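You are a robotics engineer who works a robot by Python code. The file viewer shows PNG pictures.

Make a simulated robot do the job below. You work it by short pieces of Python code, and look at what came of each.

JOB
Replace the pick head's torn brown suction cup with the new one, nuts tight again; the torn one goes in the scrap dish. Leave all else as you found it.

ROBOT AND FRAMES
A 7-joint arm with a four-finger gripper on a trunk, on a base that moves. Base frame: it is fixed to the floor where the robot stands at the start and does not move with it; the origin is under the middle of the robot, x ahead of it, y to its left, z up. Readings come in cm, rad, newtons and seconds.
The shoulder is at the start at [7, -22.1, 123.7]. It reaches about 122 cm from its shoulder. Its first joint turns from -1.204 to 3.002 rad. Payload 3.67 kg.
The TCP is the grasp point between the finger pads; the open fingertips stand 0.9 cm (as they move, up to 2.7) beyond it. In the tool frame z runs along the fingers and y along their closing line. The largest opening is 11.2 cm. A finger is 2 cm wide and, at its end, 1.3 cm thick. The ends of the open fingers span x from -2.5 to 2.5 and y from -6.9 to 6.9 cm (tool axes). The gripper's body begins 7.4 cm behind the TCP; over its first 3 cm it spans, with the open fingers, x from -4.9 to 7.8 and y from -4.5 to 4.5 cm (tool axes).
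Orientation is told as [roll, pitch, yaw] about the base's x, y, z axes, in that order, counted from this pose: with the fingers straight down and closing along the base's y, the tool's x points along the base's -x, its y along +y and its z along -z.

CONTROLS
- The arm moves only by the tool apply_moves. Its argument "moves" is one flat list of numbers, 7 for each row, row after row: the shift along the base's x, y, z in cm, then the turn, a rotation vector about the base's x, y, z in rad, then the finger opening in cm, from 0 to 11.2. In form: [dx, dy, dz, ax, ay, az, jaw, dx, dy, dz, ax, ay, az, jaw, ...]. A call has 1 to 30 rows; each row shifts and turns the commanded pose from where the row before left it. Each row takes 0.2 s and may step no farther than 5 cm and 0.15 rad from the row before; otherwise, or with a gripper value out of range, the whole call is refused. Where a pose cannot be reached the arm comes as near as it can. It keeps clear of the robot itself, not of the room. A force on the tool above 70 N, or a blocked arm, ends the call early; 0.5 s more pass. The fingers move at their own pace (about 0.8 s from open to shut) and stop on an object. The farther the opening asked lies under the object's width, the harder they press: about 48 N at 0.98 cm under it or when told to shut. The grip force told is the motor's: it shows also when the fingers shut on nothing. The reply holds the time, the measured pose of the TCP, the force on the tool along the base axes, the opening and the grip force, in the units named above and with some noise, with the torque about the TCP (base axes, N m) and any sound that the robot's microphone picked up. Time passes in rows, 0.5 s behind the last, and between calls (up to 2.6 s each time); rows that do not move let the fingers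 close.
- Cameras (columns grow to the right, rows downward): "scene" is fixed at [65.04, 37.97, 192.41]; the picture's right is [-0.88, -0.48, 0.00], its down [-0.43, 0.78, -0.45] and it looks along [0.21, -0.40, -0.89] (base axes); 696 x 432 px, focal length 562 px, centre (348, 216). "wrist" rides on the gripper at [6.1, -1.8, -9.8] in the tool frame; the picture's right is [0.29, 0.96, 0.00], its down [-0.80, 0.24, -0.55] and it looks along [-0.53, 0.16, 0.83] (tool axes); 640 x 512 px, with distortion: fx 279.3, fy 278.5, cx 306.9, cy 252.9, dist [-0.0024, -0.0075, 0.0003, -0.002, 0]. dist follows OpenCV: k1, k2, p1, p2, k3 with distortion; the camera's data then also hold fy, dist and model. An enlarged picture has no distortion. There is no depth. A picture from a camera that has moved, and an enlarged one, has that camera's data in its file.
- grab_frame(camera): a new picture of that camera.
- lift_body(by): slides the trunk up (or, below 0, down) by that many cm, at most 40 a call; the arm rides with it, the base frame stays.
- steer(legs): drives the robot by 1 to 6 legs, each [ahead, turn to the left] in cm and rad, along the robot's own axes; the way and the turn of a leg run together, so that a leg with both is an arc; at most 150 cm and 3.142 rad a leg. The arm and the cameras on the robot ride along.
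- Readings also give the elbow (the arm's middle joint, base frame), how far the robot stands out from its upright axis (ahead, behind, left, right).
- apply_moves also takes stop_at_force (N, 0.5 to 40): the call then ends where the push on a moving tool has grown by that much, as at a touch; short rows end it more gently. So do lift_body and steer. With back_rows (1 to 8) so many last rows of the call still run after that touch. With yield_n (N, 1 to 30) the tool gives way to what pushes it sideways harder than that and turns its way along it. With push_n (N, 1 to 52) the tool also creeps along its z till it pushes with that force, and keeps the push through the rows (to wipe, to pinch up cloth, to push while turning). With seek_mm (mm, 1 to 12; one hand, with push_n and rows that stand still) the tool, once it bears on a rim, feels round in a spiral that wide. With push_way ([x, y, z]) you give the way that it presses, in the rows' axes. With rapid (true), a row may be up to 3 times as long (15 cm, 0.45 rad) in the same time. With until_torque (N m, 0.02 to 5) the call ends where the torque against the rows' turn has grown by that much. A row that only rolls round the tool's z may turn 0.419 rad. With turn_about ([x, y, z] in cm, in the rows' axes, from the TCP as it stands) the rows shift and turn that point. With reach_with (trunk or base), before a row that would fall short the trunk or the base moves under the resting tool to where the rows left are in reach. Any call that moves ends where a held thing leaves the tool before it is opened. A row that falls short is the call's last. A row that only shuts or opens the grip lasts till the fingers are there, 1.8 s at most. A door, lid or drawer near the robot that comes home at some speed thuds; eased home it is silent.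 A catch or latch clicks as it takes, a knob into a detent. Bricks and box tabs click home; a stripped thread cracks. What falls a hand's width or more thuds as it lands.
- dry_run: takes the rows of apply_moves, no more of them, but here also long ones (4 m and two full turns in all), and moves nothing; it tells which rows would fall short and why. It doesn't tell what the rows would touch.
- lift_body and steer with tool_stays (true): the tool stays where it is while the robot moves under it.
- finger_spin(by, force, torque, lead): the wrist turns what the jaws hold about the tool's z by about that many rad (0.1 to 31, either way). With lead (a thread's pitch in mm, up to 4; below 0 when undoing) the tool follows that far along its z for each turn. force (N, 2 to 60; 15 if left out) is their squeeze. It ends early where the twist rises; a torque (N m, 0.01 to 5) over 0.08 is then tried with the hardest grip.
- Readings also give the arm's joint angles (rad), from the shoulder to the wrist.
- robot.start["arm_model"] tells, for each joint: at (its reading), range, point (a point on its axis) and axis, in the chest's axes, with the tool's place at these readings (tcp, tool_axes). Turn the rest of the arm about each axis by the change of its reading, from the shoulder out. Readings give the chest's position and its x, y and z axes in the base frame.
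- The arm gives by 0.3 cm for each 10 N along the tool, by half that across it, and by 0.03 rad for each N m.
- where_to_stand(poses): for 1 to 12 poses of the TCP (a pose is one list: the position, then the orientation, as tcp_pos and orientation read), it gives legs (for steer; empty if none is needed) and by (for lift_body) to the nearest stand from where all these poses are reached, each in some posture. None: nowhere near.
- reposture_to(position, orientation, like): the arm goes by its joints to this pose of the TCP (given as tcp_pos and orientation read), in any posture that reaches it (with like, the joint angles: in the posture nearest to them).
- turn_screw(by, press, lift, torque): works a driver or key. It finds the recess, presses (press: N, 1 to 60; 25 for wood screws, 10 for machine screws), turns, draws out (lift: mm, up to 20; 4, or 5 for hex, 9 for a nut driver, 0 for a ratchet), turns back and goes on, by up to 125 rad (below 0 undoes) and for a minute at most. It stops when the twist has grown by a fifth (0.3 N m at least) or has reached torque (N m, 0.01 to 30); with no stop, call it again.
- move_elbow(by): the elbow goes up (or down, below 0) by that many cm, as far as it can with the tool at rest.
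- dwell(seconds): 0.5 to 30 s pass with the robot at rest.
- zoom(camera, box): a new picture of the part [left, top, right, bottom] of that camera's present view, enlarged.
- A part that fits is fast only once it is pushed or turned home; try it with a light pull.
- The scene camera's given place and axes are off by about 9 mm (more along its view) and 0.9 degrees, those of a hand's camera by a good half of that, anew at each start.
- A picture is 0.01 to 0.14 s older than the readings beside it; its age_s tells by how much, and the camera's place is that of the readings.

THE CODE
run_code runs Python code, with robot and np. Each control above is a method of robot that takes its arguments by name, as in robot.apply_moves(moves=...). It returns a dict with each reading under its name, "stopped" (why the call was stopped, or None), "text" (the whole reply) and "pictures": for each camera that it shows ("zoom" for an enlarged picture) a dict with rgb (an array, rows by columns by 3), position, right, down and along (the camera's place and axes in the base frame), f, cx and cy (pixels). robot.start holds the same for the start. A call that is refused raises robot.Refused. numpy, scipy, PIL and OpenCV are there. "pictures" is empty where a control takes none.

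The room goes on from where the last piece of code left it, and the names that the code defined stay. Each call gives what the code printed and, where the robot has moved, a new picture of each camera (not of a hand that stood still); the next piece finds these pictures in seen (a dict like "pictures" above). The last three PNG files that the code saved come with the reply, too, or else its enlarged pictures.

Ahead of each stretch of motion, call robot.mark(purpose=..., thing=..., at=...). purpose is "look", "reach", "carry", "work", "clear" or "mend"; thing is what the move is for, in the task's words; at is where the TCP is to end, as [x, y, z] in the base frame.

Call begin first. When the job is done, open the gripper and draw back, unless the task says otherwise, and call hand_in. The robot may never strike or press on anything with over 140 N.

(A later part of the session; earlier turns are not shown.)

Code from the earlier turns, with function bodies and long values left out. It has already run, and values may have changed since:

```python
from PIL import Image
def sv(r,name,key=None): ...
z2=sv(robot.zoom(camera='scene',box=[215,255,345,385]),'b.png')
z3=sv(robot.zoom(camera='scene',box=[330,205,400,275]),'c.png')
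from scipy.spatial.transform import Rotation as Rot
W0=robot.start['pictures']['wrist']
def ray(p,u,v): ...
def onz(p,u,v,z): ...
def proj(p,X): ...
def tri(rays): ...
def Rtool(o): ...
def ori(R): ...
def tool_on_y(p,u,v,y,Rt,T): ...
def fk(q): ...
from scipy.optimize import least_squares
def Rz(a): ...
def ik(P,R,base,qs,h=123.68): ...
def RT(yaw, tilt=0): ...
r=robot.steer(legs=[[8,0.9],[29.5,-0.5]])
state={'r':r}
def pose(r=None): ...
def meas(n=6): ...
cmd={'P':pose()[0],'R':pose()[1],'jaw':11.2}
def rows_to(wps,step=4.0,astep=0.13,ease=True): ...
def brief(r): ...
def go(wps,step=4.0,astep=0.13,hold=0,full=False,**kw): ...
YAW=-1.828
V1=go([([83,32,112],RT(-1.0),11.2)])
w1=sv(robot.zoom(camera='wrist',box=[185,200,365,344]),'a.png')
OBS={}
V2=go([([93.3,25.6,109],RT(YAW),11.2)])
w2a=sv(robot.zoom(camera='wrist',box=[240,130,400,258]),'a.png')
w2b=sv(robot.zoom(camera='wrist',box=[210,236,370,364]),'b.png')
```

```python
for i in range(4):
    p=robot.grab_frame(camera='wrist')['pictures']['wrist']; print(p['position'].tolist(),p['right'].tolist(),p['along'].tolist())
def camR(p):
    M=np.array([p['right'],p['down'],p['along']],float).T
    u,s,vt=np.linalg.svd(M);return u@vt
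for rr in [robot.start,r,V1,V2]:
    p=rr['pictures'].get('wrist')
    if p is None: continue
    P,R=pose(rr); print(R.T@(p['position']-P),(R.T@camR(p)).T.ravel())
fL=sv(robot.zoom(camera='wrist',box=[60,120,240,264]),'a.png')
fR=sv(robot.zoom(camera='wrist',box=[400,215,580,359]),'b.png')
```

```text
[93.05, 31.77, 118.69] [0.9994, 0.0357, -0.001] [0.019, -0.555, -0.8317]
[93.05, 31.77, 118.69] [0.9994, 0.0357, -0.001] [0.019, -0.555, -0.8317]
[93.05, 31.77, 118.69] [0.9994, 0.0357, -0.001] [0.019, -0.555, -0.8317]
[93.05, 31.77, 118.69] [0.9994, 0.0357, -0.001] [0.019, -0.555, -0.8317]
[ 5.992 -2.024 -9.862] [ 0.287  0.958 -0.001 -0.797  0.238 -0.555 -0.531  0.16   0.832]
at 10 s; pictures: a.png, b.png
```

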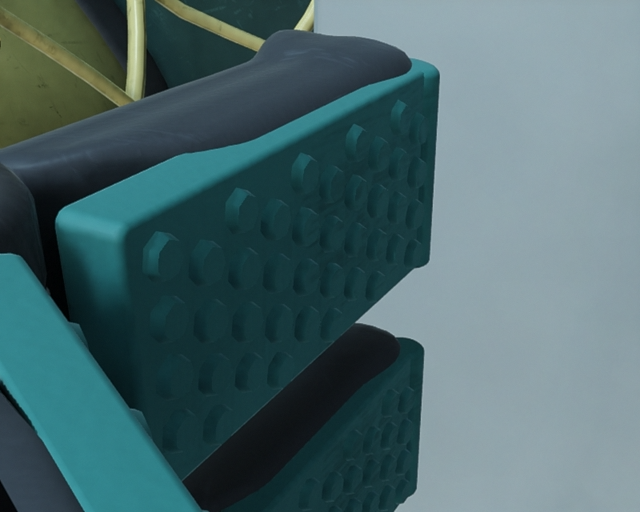

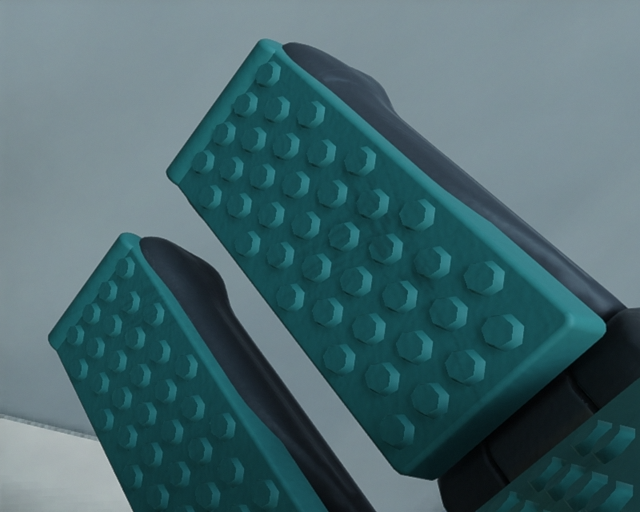

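```python
CT=np.array([6.1,-1.83,-9.8])
_r=np.array([0.287,0.958,0]);_r/=np.linalg.norm(_r);_h=np.array([-_r[1],_r[0],0]);_a=0.5547*_h+np.array([0,0,0.832]);_a/=np.linalg.norm(_a)
RCT=np.array([_r,np.cross(_a,_r),_a]).T
def toolpose(p):
    R=camR(p)@RCT.T; return np.array(p['position'])-R@CT,R
def now():
    return toolpose(robot.grab_frame(camera='wrist')['pictures']['wrist'])
for p in (W0,w1,w2a): P,R=toolpose(p);print(P,ori(R))
def corr(p,x):  # x: translation, rotation in camera axes
    Rc=camR(p);q=dict(p);q['position']=np.array(p['position'])+Rc@x[:3]
    R2=Rc@Rot.from_rotvec(x[3:6]).as_matrix();q['right'],q['down'],q['along']=R2.T;return q
def pj(p,X):
    if p.get('dist') is not None: return proj(p,X)
    d=np.array(X)-p['position'];z=d@p['along'];return np.array([p['cx']+p['f']*(d@p['right'])/z,p['cy']+p['f']*(d@p['down'])/z])
OBS={}
OBS['s']=('s',z2,{'nL':(201,270.5),'nR':(426.5,57),'c0':(363,114),'c1':(331.5,143.5),'c2':(300,173.5),'c3':(267.5,204),'bL':(306.5,362.5),'bR':(479,190.5)})
OBS['s3']=('s',z3,{'new':(333,157)})
OBS['w1']=('w',w1,{'nL':(517,327),'nR':(97.5,474.5),'c0':(205.5,447.5),'c1':(264,427),'c2':(324,406),'c3':(385,384.5),'bL':(424,67),'bR':(134,191)})
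OBS['w2a']=('w',w2a,{'nL':(415.5,241),'c3':(336.5,450),'bL':(207,84)})
OBS['w2b']=('w',w2b,{'nR':(313,360.5),'c0':(362.5,252),'c1':(391.5,184),'c2':(422,108.5),'bR':(218,51),'new':(225.5,478)})
FING=[(fL,(437,68),'o',1,-1),(fL,(428,266),'i',1,-1),(fL,(422,343),'i',-1,-1),(fL,(415,493),'o',-1,-1),
      (fR,(265,40),'o',1,1),(fR,(167,175),'i',1,1),(fR,(124,234),'i',-1,1),(fR,(48,340),'o',-1,1),(fL,(130,228),'b',1,-1),(fR,(570,317),'b',1,1)]
def BA(usef=True,verbose=True):
    global XW,XS,PTS,FP
    names=sorted({k for _,_,o in OBS.values() for k in o})
    X0={k:tri([ray(p,*o[k]) for _,p,o in OBS.values() if k in o])[0] for k in names}
    def f(x):
        xw,xs,fp=x[:6],x[6:12],x[12:19];P=dict(zip(names,x[19:].reshape(-1,3)))
        res=[xw[:3]/0.35,xw[3:]/0.007,xs[:3]/0.7,xs[3:]/0.012,(fp-[2.5,0.5,5.68,0.85,2.5,5.68,-4.2])/[0.06,0.08,0.15,0.1,0.2,0.3,1]]
        for c,p,o in OBS.values():
            q=corr(p,xw if c=='w' else xs)
            for k,uv in o.items(): res.append((pj(q,P[k])-uv)/1.0)
        if usef:
          for p,uv,t,sx,sy in FING:
            T,R=toolpose(p)
            X=[sx*fp[4],sy*fp[5],fp[6]] if t=='b' else [sx*(fp[0] if t=='o' else fp[1]),sy*fp[2],fp[3]]
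            res.append((pj(corr(p,xw),T+R@np.array(X))-uv)/3.0)
        res.append(np.array([P['nL'][2]-P['nR'][2],P['bL'][2]-P['bR'][2],P['c0'][2]-P['c3'][2],P['c1'][2]-P['c3'][2],P['c2'][2]-P['c3'][2]])/0.03)
        return np.concatenate(res)
    x0=np.r_[np.zeros(12),[2.5,0.5,5.68,0.85,2.5,5.68,-4.2],np.concatenate([X0[k] for k in names])]
    s=least_squares(f,x0,x_scale='jac');x=s.x;sd=np.sqrt(np.diag(np.linalg.inv(s.jac.T@s.jac)))
    XW,XS,FP=x[:6],x[6:12],x[12:19];PTS=dict(zip(names,x[19:].reshape(-1,3)))
    if verbose:
        print('chi2',2*s.cost,len(s.fun)-len(x),'\nXW',XW,sd[:6],'\nXS',XS,'\nFP',FP)
        for i,k in enumerate(names): print(k,PTS[k],sd[19+3*i:22+3*i])
    return s
s=BA(False);s=BA(True);print(s.fun.round(1))
```

```text
[ 37.213  41.13  115.391] [0.    0.002 0.001]
[ 82.857  31.771 111.985] [-0.001  0.004 -0.999]
[ 93.27   25.398 108.894] [-0.001 -0.001 -1.826]
chi2 13.935821063451462 30 
XW [-0.569 -0.036  0.151 -0.005  0.005  0.004] [0.149 0.254 0.273 0.003 0.004 0.005] 
XS [-0.316 -1.117 -0.097  0.012 -0.004  0.01 ] 
FP [ 2.5   0.5   5.68  0.85  2.5   5.68 -4.2 ]
bL [91.259 23.668 86.15 ] [0.091 0.087 0.537]
bR [87.567 10.331 86.15 ] [0.073 0.089 0.537]
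c0 [92.679 12.568 98.343] [0.097 0.094 0.45 ]
c1 [93.308 14.774 98.339] [0.099 0.089 0.45 ]
c2 [93.912 16.992 98.337] [0.102 0.086 0.451]
c3 [94.524 19.195 98.337] [0.107 0.088 0.45 ]
nL [95.788 23.72  97.804] [0.121 0.105 0.456]
nR [91.44   8.021 97.811] [0.1   0.118 0.455]
new [87.468 -7.761 90.267] [0.153 0.233 0.519]
chi2 24.858449696101882 50 
XW [-0.68  -0.154  0.567 -0.003  0.006  0.001] [0.04  0.064 0.133 0.003 0.002 0.002] 
XS [-0.358 -0.967  0.709  0.011 -0.004  0.007] 
FP [ 2.58   0.495  5.807  0.796  2.583  5.933 -3.725]
bL [91.148 23.648 85.921] [0.04  0.049 0.226]
bR [87.518 10.39  85.92 ] [0.05  0.065 0.227]
c0 [92.605 12.629 98.051] [0.031 0.054 0.156]
c1 [93.223 14.82  98.048] [0.03  0.051 0.155]
c2 [93.816 17.022 98.046] [0.029 0.048 0.155]
c3 [94.417 19.208 98.047] [0.029 0.044 0.154]
nL [95.662 23.699 97.509] [0.037 0.047 0.164]
nR [91.389  8.108 97.513] [0.037 0.069 0.165]
new [87.475 -7.647 89.916] [0.073 0.172 0.26 ]
[-1.9 -0.4  1.6 -0.4  0.9  0.1 -0.5 -1.4  1.   0.9 -0.4  0.6  1.3 -0.1
  0.8 -0.5  0.4  0.8  0.5  0.6  0.1 -0.2  0.3 -0.1 -0.4 -0.1 -0.4 -0.4
 -0.1 -0.  -0.2  0.3 -0.1 -0.2  0.7  0.   0.1 -0.   0.6 -0.7 -0.1  0.3
 -0.6 -0.   0.1 -0.3  0.1  0.2  0.4 -0.   0.1  0.3 -0.8  0.  -0.3 -0.3
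 -0.1  0.1 -0.2  0.5 -0.2 -0.1  0.3 -0.2 -0.2 -0.1 -0.2  0.2  1.1  0.1
  0.   0.1  0.1 -0.3 -0.3  0.3  0.7  0.  -0.8 -0.1 -0.  -0.4  0.6  0.2
 -0.1  0.  -0.1 -0.1  0.5  0.2 -0.6 -0.1  0.   0.1  0.  -0. ]
at 10 s; pictures: none, as the robot has not moved
```

```python
def head():
    global C,tv,nv,YAW
    C=(PTS['nL']+PTS['nR'])/2;C[2]=0;tv=PTS['nL']-PTS['nR'];tv[2]=0;tv/=np.linalg.norm(tv);nv=np.array([tv[1],-tv[0],0])
head()
def H(X): return np.array([(X-C)@tv,(X-C)@nv,X[2]])
def Wd(t,n,z): return C+t*tv+n*nv+np.array([0,0,z])
cw=lambda p:corr(p,XW); cs=lambda p:corr(p,XS)
for k in PTS: print(k,H(PTS[k]))
X,e=tri([ray(cw(w1),524,197),ray(cw(w2a),331,103)]);print('block FL',H(X),e)
X,e=tri([ray(cw(w1),54,400),ray(cw(w2b),239,312)]);print('block FR',H(X),e)
X,e=tri([ray(cw(w1),520,168),ray(cw(w2a),327,66)]);print('block FL bot',H(X),e)
X,e=tri([ray(cw(w1),438,22),ray(cw(w2a),181,22)]);print('base FL bot',H(X),e)
from PIL import ImageDraw
def overlay(p,curves,name,c=None,sc=2,gain=1.0):
    q=(c or cw)(p); arr=np.asarray(p['rgb']).astype(float)
    if gain!=1: arr=255*(arr/255)**(1/gain)
    im=Image.fromarray(arr.astype('uint8'));im=im.resize((im.width*sc,im.height*sc),Image.BICUBIC);d=ImageDraw.Draw(im)
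    for cv,col in curves:
        pts=[tuple((pj(q,X)+0.5)*sc-0.5) for X in cv]; d.line(pts,fill=col,width=1)
    im.save(name)
def circ(X,r,n=48): return [np.array(X)+r*np.array([np.cos(a),np.sin(a),0]) for a in np.linspace(0,2*np.pi,n+1)]
def rect(t,n,z): return [Wd(a*t,b*n,z) for a,b in [(1,1),(1,-1),(-1,-1),(-1,1),(1,1)]]
L=H(PTS['nL'])[0]
cur=[(circ(Wd(s*L,0,z),1.35),'red') for s in (1,-1) for z in (97.5,96.5)]+[(rect(9.4,1.45,96.3),'lime')]+[(circ(PTS['c%d'%i],0.85),'white') for i in range(4)]+[(circ(PTS['c%d'%i]*[1,1,0]+[0,0,96.3],0.95),'orange') for i in range(4)]
overlay(w1,cur,'a.png',gain=1.8);overlay(w2a,cur,'b.png',gain=1.8);overlay(w2b,cur,'c.png',gain=1.8)
```

```text
bL [ 6.841 -4.339 85.921]
bR [-6.905 -4.336 85.92 ]
c0 [-3.401 -0.022 98.051]
c1 [-1.125 -0.005 98.048]
c2 [ 1.155 -0.015 98.046]
c3 [ 3.423 -0.013 98.047]
nL [ 8.083  0.    97.509]
nR [-8.083 -0.    97.513]
new [-24.312   0.39   89.916]
block FL [ 9.311 -1.917 93.582] [0.15714384176101429, 0.15714384176101984]
block FR [-9.324 -2.027 95.172] [0.010352777064656815, 0.010352777064673845]
block FL bot [ 9.499 -2.022 91.867] [0.0017571562969307673, 0.0017571562969303915]
base FL bot [ 7.992 -5.465 84.969] [0.004513081160868773, 0.004513081160869857]
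at 10 s; pictures: a.png, b.png, c.png
```

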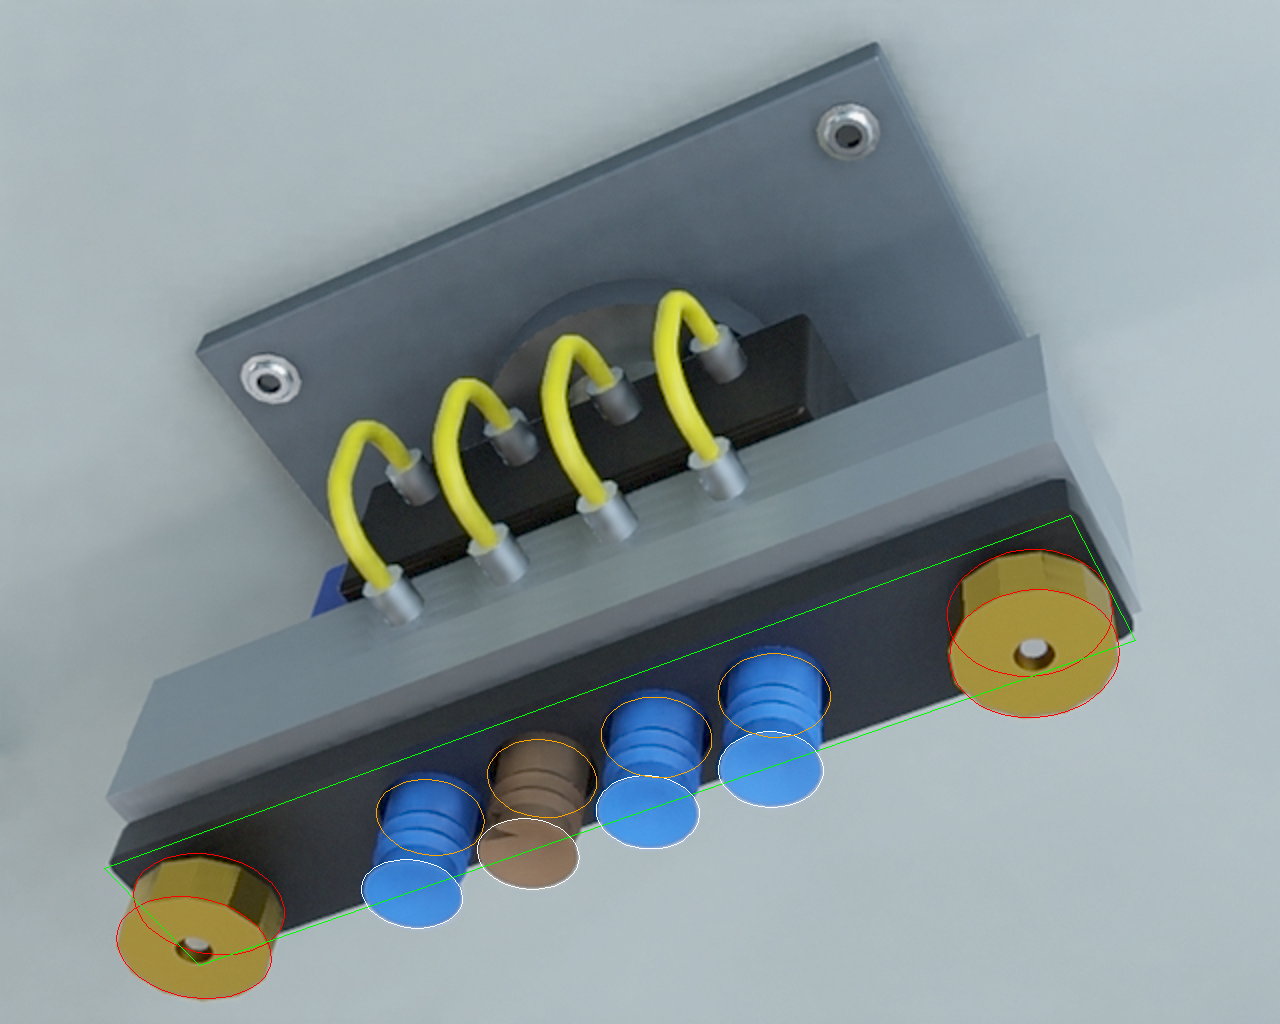

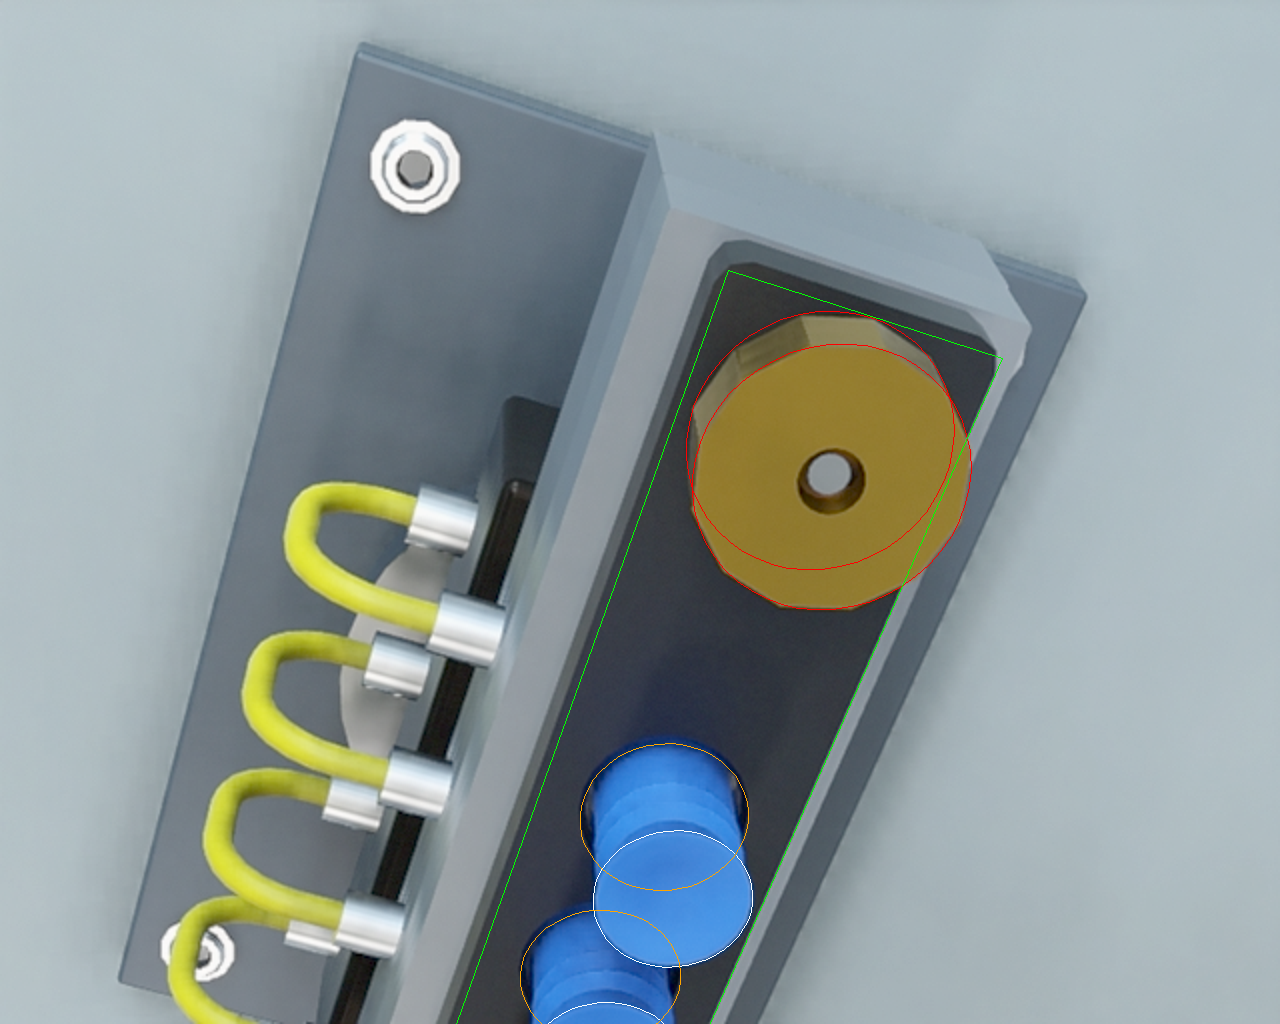

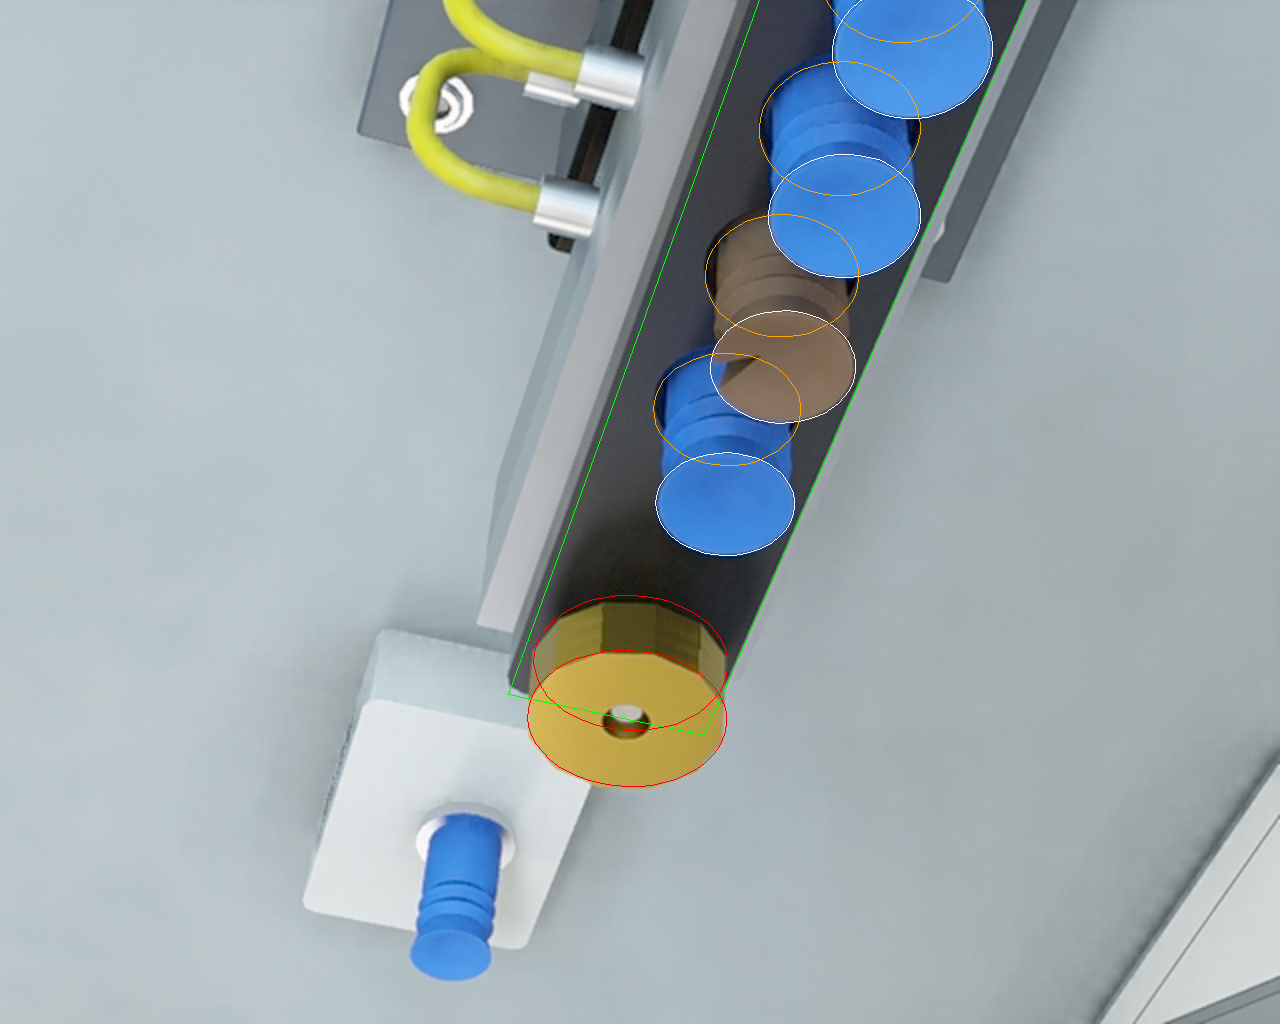

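```python
def sync():
    cmd['P'],cmd['R']=now()
def show():
    P,R=now();print('now',P,'H',H(P),'ori',ori(R),'err',P-cmd['P']);return P,R
sync()
YAW=np.arctan2(tv[1],tv[0])-np.pi;print(YAW)
robot.mark(purpose='reach',thing='left nut',at=[95.66,23.7,99.3])
V3=go([([95.66,23.7,102],RT(YAW),4.0)],step=2.0)
show()
w3=sv(robot.zoom(camera='wrist',box=[230,150,430,310]),'a.png')
w3b=sv(robot.zoom(camera='wrist',box=[200,270,400,430]),'b.png')
s3=sv(robot.zoom(camera='scene',box=[190,300,310,375]),'c.png')
```

```text
-1.8382920839166712
t 11.4 tcp [95.51, 23.88, 102.25] ori [0.001, 0.0, -1.834] F [-0.3, 0.3, 0.0] Tq [0.0, -0.01, -0.01] w 3.94 gf 0.2 stop None
now [ 95.705  23.701 102.226] H [  8.096   0.041 102.226] ori [ 0.002  0.001 -1.835] err [0.045 0.001 0.226]
at 11 s; pictures: scene, wrist, a.png, b.png, c.png
```

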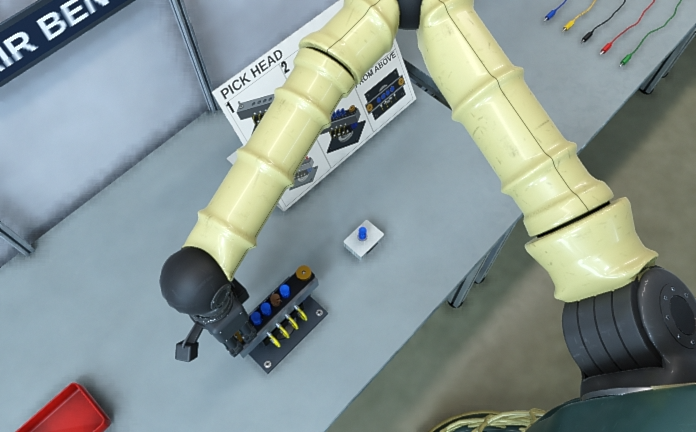

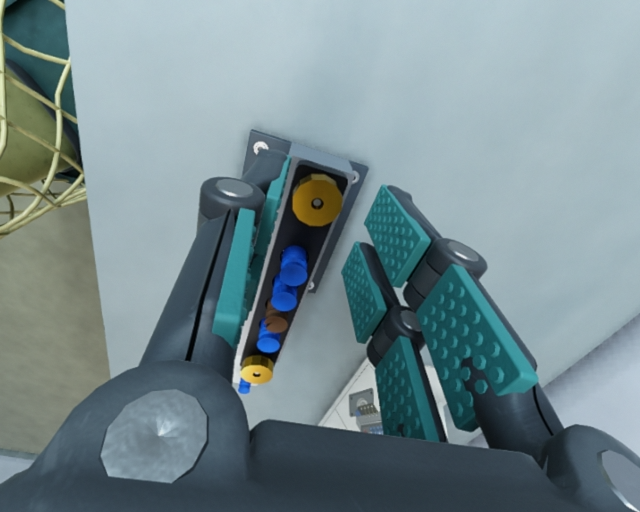

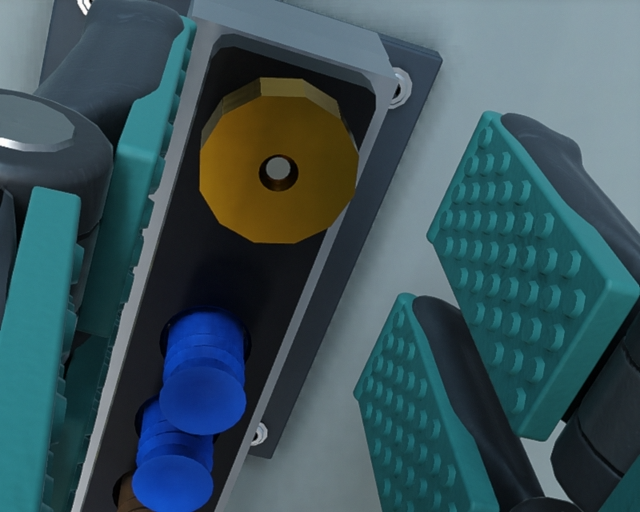

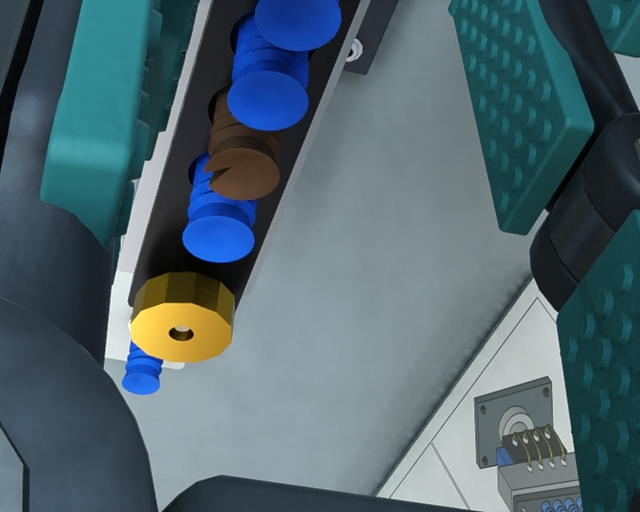

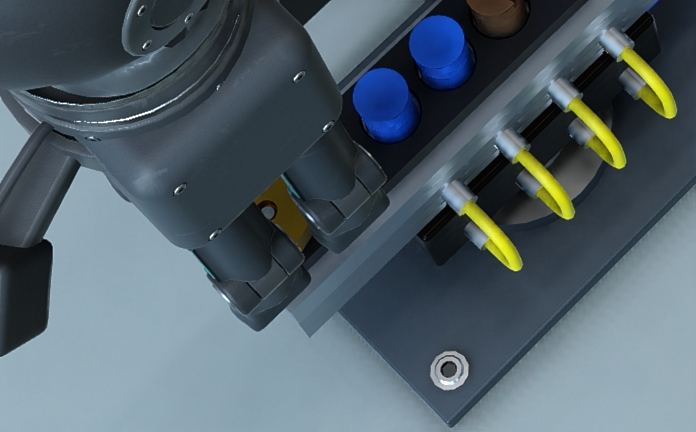

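```python
OBS['w3']=('w',w3,{'nL':(279,173.5),'c3':(202.5,401),'c2':(172,484)})
OBS['w3b']=('w',w3b,{'nR':(181,333),'c0':(218.5,239.5),'c1':(244,174.5),'new':(141,382.5)})
s=BA();print(s.fun.round(1))
print(toolpose(w3)[0],now()[0])
def trays(p,u,v):
    T,R=toolpose(p);o,d=ray(cw(p),u,v);return R.T@(o-T),R.T@d
def ton(p,u,v,ax,val):
    o,d=trays(p,u,v);return o+d*(val-o[ax])/d[ax]
for uv,x in [((486,112),FP[0]),((427,236),FP[1]),((400,294),-FP[1]),((353,395),-FP[0]),((195,21),FP[0])]:
    print(ton(w3,*uv,0,x),ton(w3,*uv,1,1.97+0.22))
def fitf(p,pts):
    T,R=toolpose(p)
    f=lambda x:np.concatenate([pj(cw(p),T+R@np.array([xx,sy*x[0],x[1]]))-uv for uv,xx,sy in pts])
    s=least_squares(f,[2,2.5]);print(s.x,s.fun.round(1))
fitf(w3,[((486,112),FP[0],1),((427,236),FP[1],1),((400,294),-FP[1],1),((353,395),-FP[0],1),((195,21),FP[0],-1)])
```

```text
chi2 39.16703731416619 64 
XW [-0.696 -0.17   0.566 -0.004  0.007  0.001] [0.028 0.056 0.108 0.001 0.001 0.002] 
XS [-0.375 -0.866  0.743  0.012 -0.004  0.008] 
FP [ 2.579  0.495  5.807  0.79   2.577  5.95  -3.71 ]
bL [91.163 23.642 86.011] [0.033 0.038 0.149]
bR [87.544 10.409 86.01 ] [0.04  0.059 0.149]
c0 [92.608 12.642 98.118] [0.024 0.045 0.118]
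c1 [93.244 14.823 98.1  ] [0.021 0.044 0.118]
c2 [93.814 17.041 98.103] [0.019 0.042 0.118]
c3 [94.422 19.224 98.103] [0.018 0.04  0.117]
nL [95.668 23.721 97.591] [0.019 0.041 0.122]
nR [91.377  8.151 97.615] [0.03  0.054 0.121]
new [87.476 -7.601 90.007] [0.062 0.129 0.157]
[-2.  -0.5  1.6 -0.6  1.   0.1 -0.5 -1.2  1.1  1.  -0.4  0.7  1.3 -0.1
  0.8 -0.6  0.4  0.9  0.5  0.3  0.3 -0.1  0.5 -0.  -0.6 -0.2 -0.7 -0.3
  0.1 -0.  -0.1  0.5 -0.3 -0.3  0.6  0.1  0.1  0.6  1.1 -1.2  0.4  0.
 -0.3  0.   0.4 -0.3 -0.   0.4  0.4 -0.3  0.3  0.1 -0.6  1.  -0.8  0.1
 -0.3  0.1 -0.5 -0.4  0.4 -0.1  0.7  0.6  0.1 -0.1 -0.4  0.2  0.9 -0.6
 -0.2 -1.2  0.7 -0.4  0.4  0.2  0.3  1.  -1.4  0.1 -0.9 -0.9 -0.5  0.8
  0.4  0.2  0.  -0.2 -0.3  0.3  0.7  0.1 -0.9  0.1 -0.  -0.3  0.6  0.3
 -0.1  0.1 -0.2 -0.1  0.6  0.2 -0.7 -0.8  0.   0.5 -0.1 -0. ]
[ 95.705  23.701 102.226] [ 95.705  23.701 102.226]
[2.579 2.028 2.499] [2.465 2.19  2.925]
[0.495 2.09  2.694] [0.38  2.19  2.956]
[-0.495  2.032  2.534] [-0.714  2.19   2.948]
[-2.579  2.041  2.54 ] [-2.855  2.19   2.932]
[ 2.579 -2.1    2.599] [-36.437   2.19  148.935]
[2.068 2.591] [ 1.1 -1.6 -0.2  2.8  1.6 -1.4  1.2 -1.5  2.4  0.9]
at 11 s; pictures: none, as the robot has not moved
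```

```python
head();sync()
go([([95.668,23.72,99.4],RT(YAW),3.5)],step=1.0,stop_at_force=8)
show()
w4=sv(robot.zoom(camera='wrist',box=[240,160,400,288]),'a.png')
robot.mark(purpose='work',thing='left nut',at=[95.67,23.72,99.5])
r=robot.finger_spin(by=-6.28,force=20,torque=0.8,lead=-1.0);print(r['text'])
show()
w5=sv(robot.zoom(camera='wrist',box=[240,160,400,288]),'b.png')
```

```text
t 12.9 tcp [95.51, 23.88, 99.48] ori [-0.002, 0.001, -1.844] F [-0.3, -0.8, -0.5] Tq [-0.02, 0.0, 0.01] w 3.43 gf 0.0 stop None
now [95.588 23.719 99.263] H [ 8.052 -0.077 99.263] ori [-0.001  0.003 -1.844] err [-0.08  -0.001 -0.137]
time_s: 58.0
tcp_pos: [95.57, 23.82, 99.84]
orientation: [-0.004, -0.002, -1.891]
wrist_force: [0.8, -0.1, -0.4]
mean force: [-0.51, 0.23, 0.08]
torque: [0.0, 0.02, -0.01]
grip_width: 11.18
grasp_force: 0.0
joint angles: [2.271, 0.815, 0.665, 2.147, 1.808, 1.045, 0.213]
elbow: [87.6, -17.44, 145.27]
trunk travel left (down, up): [-68.4, 15.6]
robot x, y, heading: [30.27, 21.27, 0.417]
stands out: [68.4, 28.0, 30.0, 68.1]
chest position: [30.04, 21.12, 123.65]
chest axes: [[0.9167, 0.3996, -0.0003], [-0.3996, 0.9167, 0.0005], [0.0004, -0.0003, 1.0]]
fingers rolled: -6.283
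strokes: 5
now [95.677 23.606 99.969] H [ 7.967  0.039 99.969] ori [-0.003 -0.001 -1.889] err [ 0.009 -0.114  0.569]
at 58 s; pictures: scene, wrist, a.png, b.png
```

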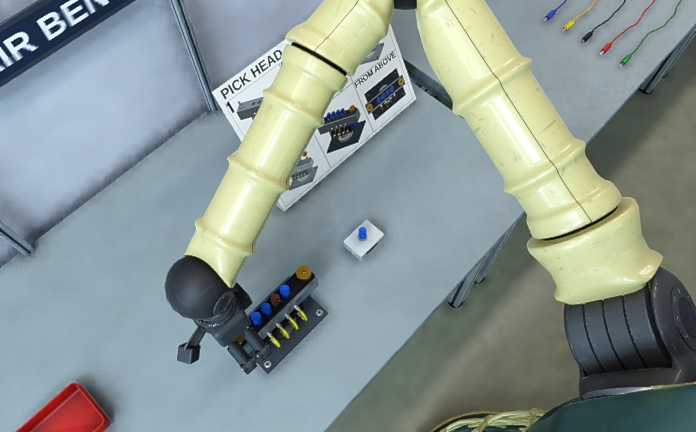

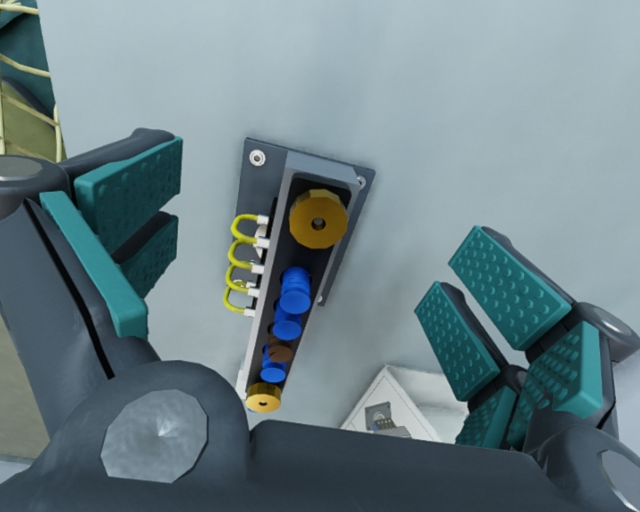

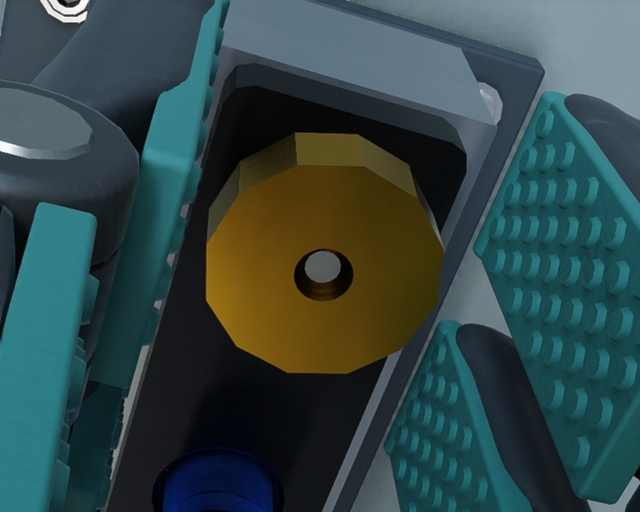

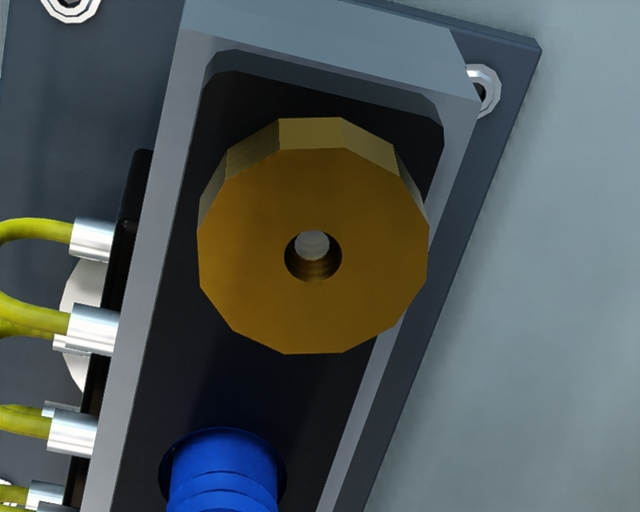

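```python
def zon(p,u,v,XY):
    o,d=ray(cw(p),u,v);k=((np.array(XY[:2])-o[:2])@d[:2])/(d[:2]@d[:2]);return o+k*d
for p,h,st in [(w3,(279,173.5),(279,167)),(w4,(323.5,275),(323,267)),(w5,(313,256),(312,244.5))]:
    S=onz(cw(p),*st,97.4);print(zon(p,*h,PTS['nL']),zon(p,*st,PTS['nL']),S,zon(p,*h,S))
print(r.keys())
```

```text
[95.689 23.724 97.568] [95.7   23.725 97.301] [95.694 23.768 97.4  ] [95.683 23.767 97.665]
[95.628 23.715 97.281] [95.631 23.716 97.089] [95.608 23.883 97.4  ] [95.605 23.883 97.587]
[95.599 23.716 97.746] [95.597 23.716 97.457] [95.6   23.686 97.4  ] [95.601 23.686 97.69 ]
dict_keys(['stopped', 'text', 'time_s', 'tcp_pos', 'orientation', 'wrist_force', 'mean force', 'torque', 'grip_width', 'grasp_force', 'joint angles', 'elbow', 'trunk travel left (down, up)', 'robot x, y, heading', 'stands out', 'chest position', 'chest axes', 'fingers rolled', 'strokes', 'pictures'])
at 58 s; pictures: none, as the robot has not moved
```

```python
state['r']=r
def sync():
    P1,R1=now();P2,R2=pose();cmd['P']=(P1+P2+BIAS)/2;cmd['R']=Rot.from_matrix([R1,R2]).mean().as_matrix()
BIAS=np.array([0.12,-0.18,-0.04])
sync()
go([([95.668,23.72,99.5],RT(YAW),3.5)],step=0.15)
show()
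r=robot.finger_spin(by=-31,force=15,lead=-1.0);print(r['text']);state['r']=r
show()
w6=sv(robot.zoom(camera='wrist',box=[240,160,400,288]),'b.png')
```

```text
t 59.0 tcp [95.58, 23.84, 99.39] ori [0.002, 0.007, -1.836] F [0.5, 0.1, 0.8] Tq [-0.03, 0.01, -0.01] w 3.5 gf 0.1 stop None
now [95.739 23.631 99.304] H [ 8.007  0.092 99.304] ori [ 0.     0.006 -1.836] err [ 0.071 -0.089 -0.196]
time_s: 108.5
tcp_pos: [95.63, 23.85, 100.12]
orientation: [0.005, 0.008, 0.959]
wrist_force: [-1.0, 0.3, 0.0]
torque: [0.03, -0.02, -0.02]
grip_width: 2.44
grasp_force: 48.1
joint angles: [2.197, 0.871, 0.773, 2.145, 1.77, 1.131, -2.621]
elbow: [88.54, -19.05, 142.03]
trunk travel left (down, up): [-68.4, 15.6]
robot x, y, heading: [30.27, 21.27, 0.417]
stands out: [67.6, 28.0, 30.0, 69.8]
chest position: [30.03, 21.11, 123.65]
chest axes: [[0.9167, 0.3996, -0.0002], [-0.3996, 0.9167, 0.0005], [0.0004, -0.0004, 1.0]]
fingers rolled: -21.642
strokes: 8
stopped: it has come off its thread and is still held
now [ 95.647  23.774 100.153] H [  8.12   -0.035 100.153] ori [0.005 0.008 0.96 ] err [-0.021  0.054  0.653]
at 108 s; pictures: scene, wrist, b.png
```

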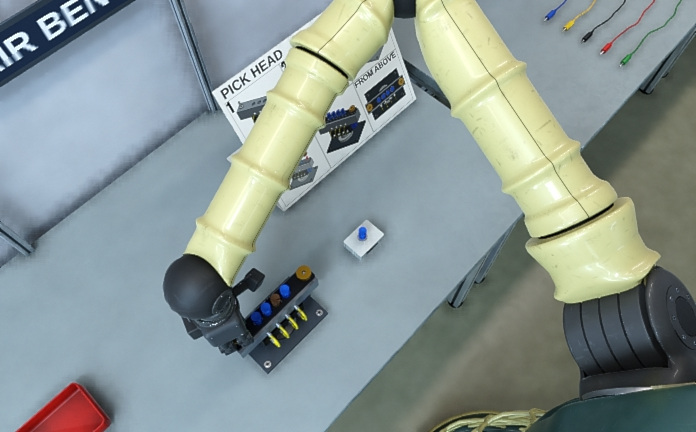

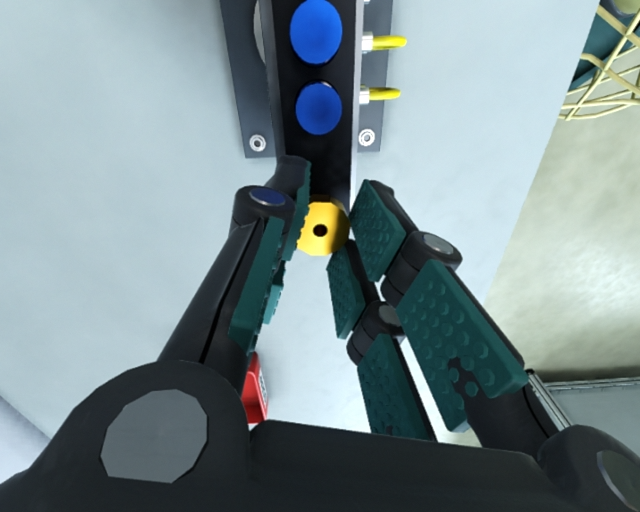

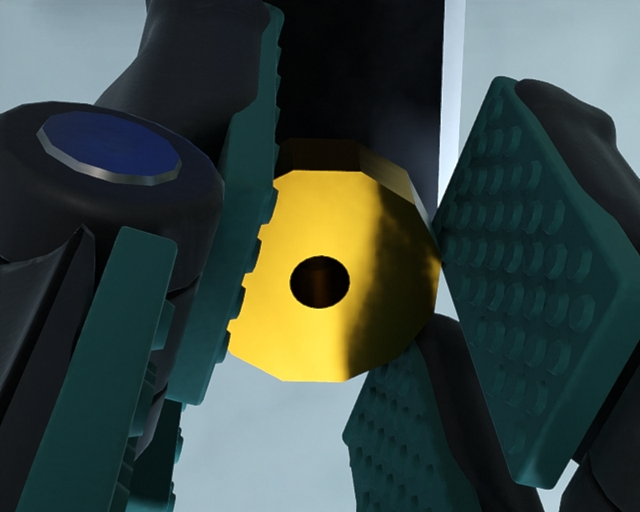

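```python
print(ton(w6,320,282,0,0))
full6=seen['wrist']
sync();P=cmd['P'].copy();print(P,H(P))
offL=(P.copy(),cmd['R'].copy())
spotL=Wd(14,-9.5,0)
robot.mark(purpose='carry',thing='left nut',at=list(spotL+[0,0,87.8]))
go([(P+[0,0,1.6],None,0,0.55),(P+[0,0,3.5],RT(0.8),0),(Wd(13,-7.5,100),RT(-0.7),0),(spotL+[0,0,89.2],RT(YAW),0)],astep=0.145)
show()
w7=sv(robot.zoom(camera='wrist',box=[240,160,400,288]),'a.png')
s7=sv(robot.zoom(camera='scene',box=[205,310,285,360]),'b.png')
```

```text
[ 0.    -0.01   1.796]
[ 95.698  23.722 100.117] [  8.084   0.029 100.117]
t 113.8 tcp [87.9, 32.03, 89.38] ori [-0.004, -0.002, -1.832] F [0.0, 0.1, 0.0] Tq [0.0, -0.01, -0.02] w 2.44 gf 47.9 stop None
now [87.995 32.022 89.234] H [14.039 -9.603 89.234] ori [-0.002 -0.003 -1.832] err [-0.089  0.065  0.034]
at 114 s; pictures: scene, wrist, a.png, b.png
```

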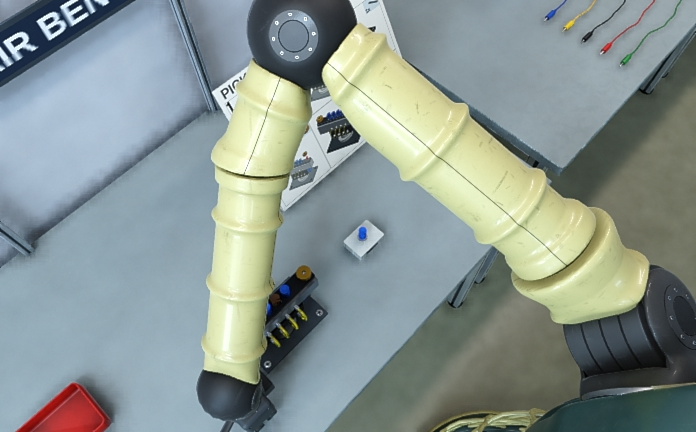

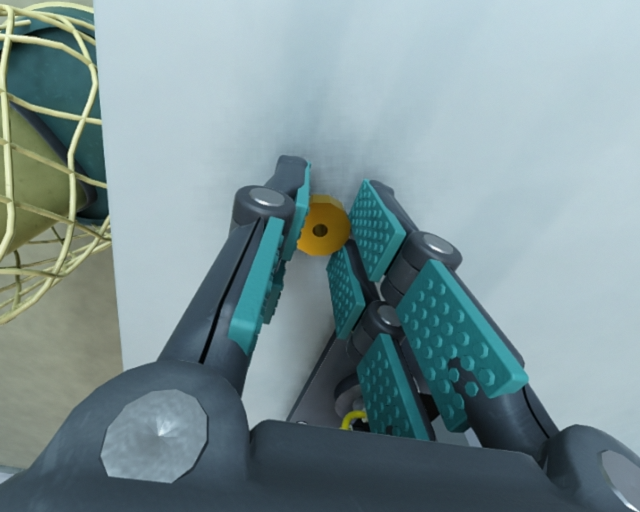

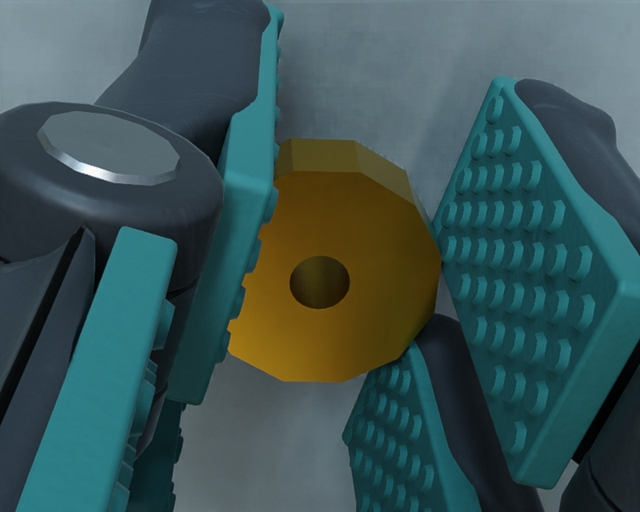

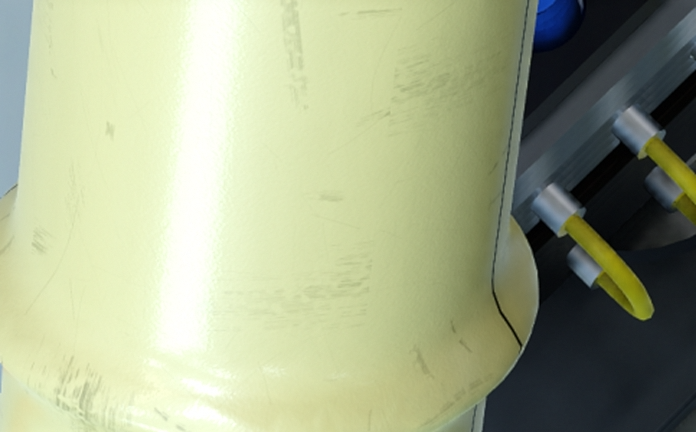

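```python
r=go([(spotL+[0,0,87.3],None,0)],step=0.12,stop_at_force=3,full=True)
show()
```

```text
time_s: 116.6
tcp_pos: [87.98, 32.16, 88.11]
orientation: [-0.004, -0.002, -1.832]
wrist_force: [0.2, 0.3, 1.7]
torque: [0.0, 0.0, 0.02]
grip_width: 2.44
grasp_force: 47.3
joint angles: [2.142, 0.457, 0.552, 2.175, 1.674, 0.705, 0.497]
elbow: [91.86, 1.06, 146.5]
joints allow a turn about the tool's z of: [3.316, -3.491]
trunk travel left (down, up): [-68.4, 15.6]
robot x, y, heading: [30.27, 21.27, 0.417]
stands out: [62.8, 28.0, 30.0, 52.6]
chest position: [30.02, 21.13, 123.65]
chest axes: [[0.9167, 0.3996, -0.0001], [-0.3996, 0.9167, 0.0003], [0.0003, -0.0002, 1.0]]
stopped in row 11: the force on the tool changed by as much as was asked; the commanded pose now lies on the row's line, as far along as the tool got
now [88.224 32.029 88.053] H [14.107 -9.384 88.053] ori [-0.004 -0.002 -1.832] err [ 0.244 -0.131 -0.057]
at 117 s; pictures: scene, wrist
```

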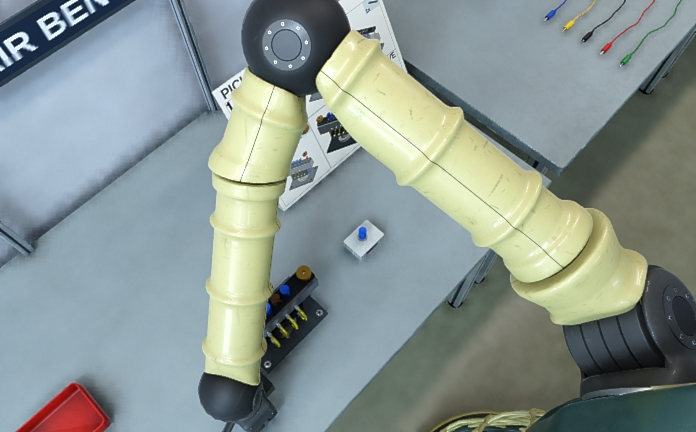

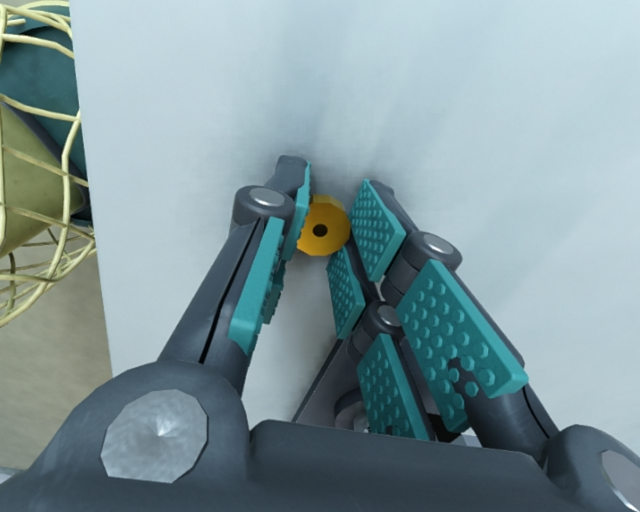

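```python
cmd['P']=spotL+[0,0,88.03];cmd['R']=RT(YAW);putL=cmd['P'].copy()
robot.mark(purpose='clear',thing='left nut',at=list(spotL+[0,0,92]))
go([(cmd['P'],None,3.8),(spotL+[0,0,92],None,3.8,2.0)])
w8=sv(robot.zoom(camera='wrist',box=[240,140,400,268]),'c.png')
robot.mark(purpose='reach',thing='right nut',at=list(PTS['nR']+[0,0,1.8]))
go([(Wd(10,-8,100),None,3.8),(Wd(2,-4.5,103),None,3.8),(PTS['nR']*[1,1,0]+[0,0,101.8],None,3.8,3.0)])
show()
w9=sv(robot.zoom(camera='wrist',box=[240,140,400,268]),'a.png')
w9b=sv(robot.zoom(camera='wrist',box=[220,250,380,378]),'b.png')
```

```text
t 118.0 tcp [88.0, 32.12, 91.93] ori [-0.004, 0.0, -1.832] F [0.4, -0.5, -0.7] Tq [0.01, 0.01, 0.03] w 3.82 gf 0.0 stop None
t 120.4 tcp [91.22, 8.27, 101.73] ori [-0.008, 0.001, -1.831] F [-0.2, -1.2, 0.7] Tq [0.04, 0.0, -0.02] w 3.82 gf 0.1 stop None
now [ 91.347   8.092 101.718] H [ -8.14   -0.013 101.718] ori [-0.006  0.004 -1.831] err [-0.03  -0.059 -0.082]
at 120 s; pictures: scene, wrist, c.png, a.png, b.png
```

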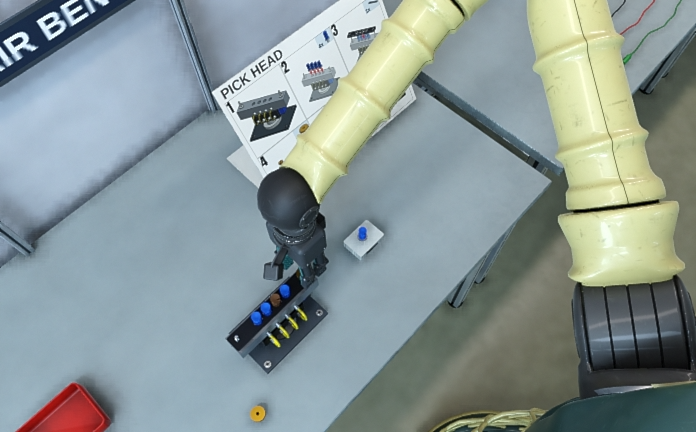

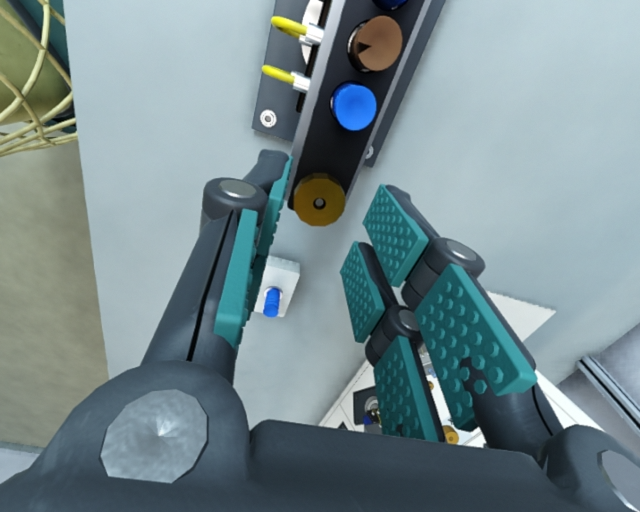

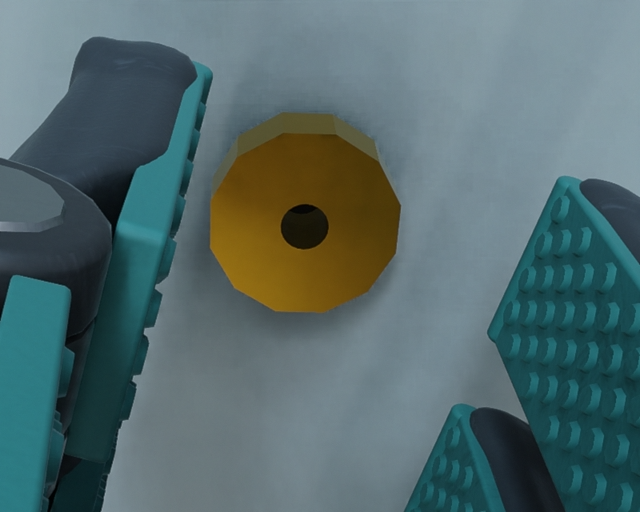

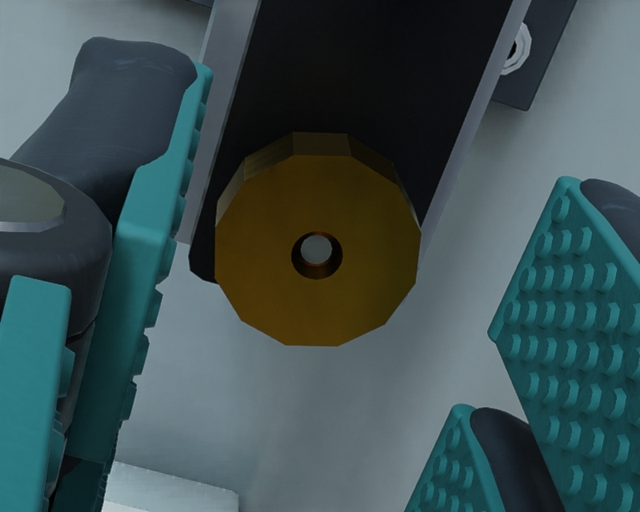

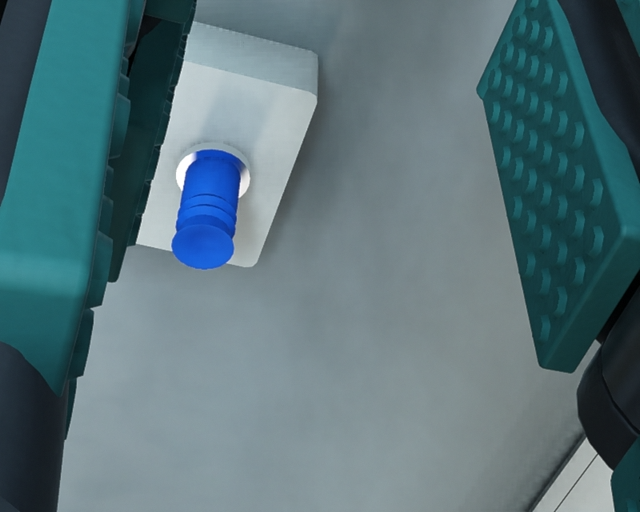

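```python
print(H(onz(cw(w9),317,255,97.6)),H(toolpose(w9)[0]))
print(H(onz(cw(w8),304.5,227,86.3)),H(toolpose(w8)[0]))
print(H(onz(cw(w9b),203,246,90.0)),H(PTS['new']))
w9c=sv(robot.zoom(camera='wrist',box=[245,0,425,144]),'a.png')
s9=sv(robot.zoom(camera='scene',box=[215,310,295,360]),'b.png')
s9b=sv(robot.zoom(camera='scene',box=[220,380,300,430]),'c.png')
```

```text
[-7.844 -0.07  97.6  ] [ -8.14   -0.013 101.718]
[14.043 -9.45  86.3  ] [14.082 -9.379 92.033]
[-23.984   0.353  90.   ] [-24.297   0.425  90.007]
at 120 s; pictures: a.png, b.png, c.png
```

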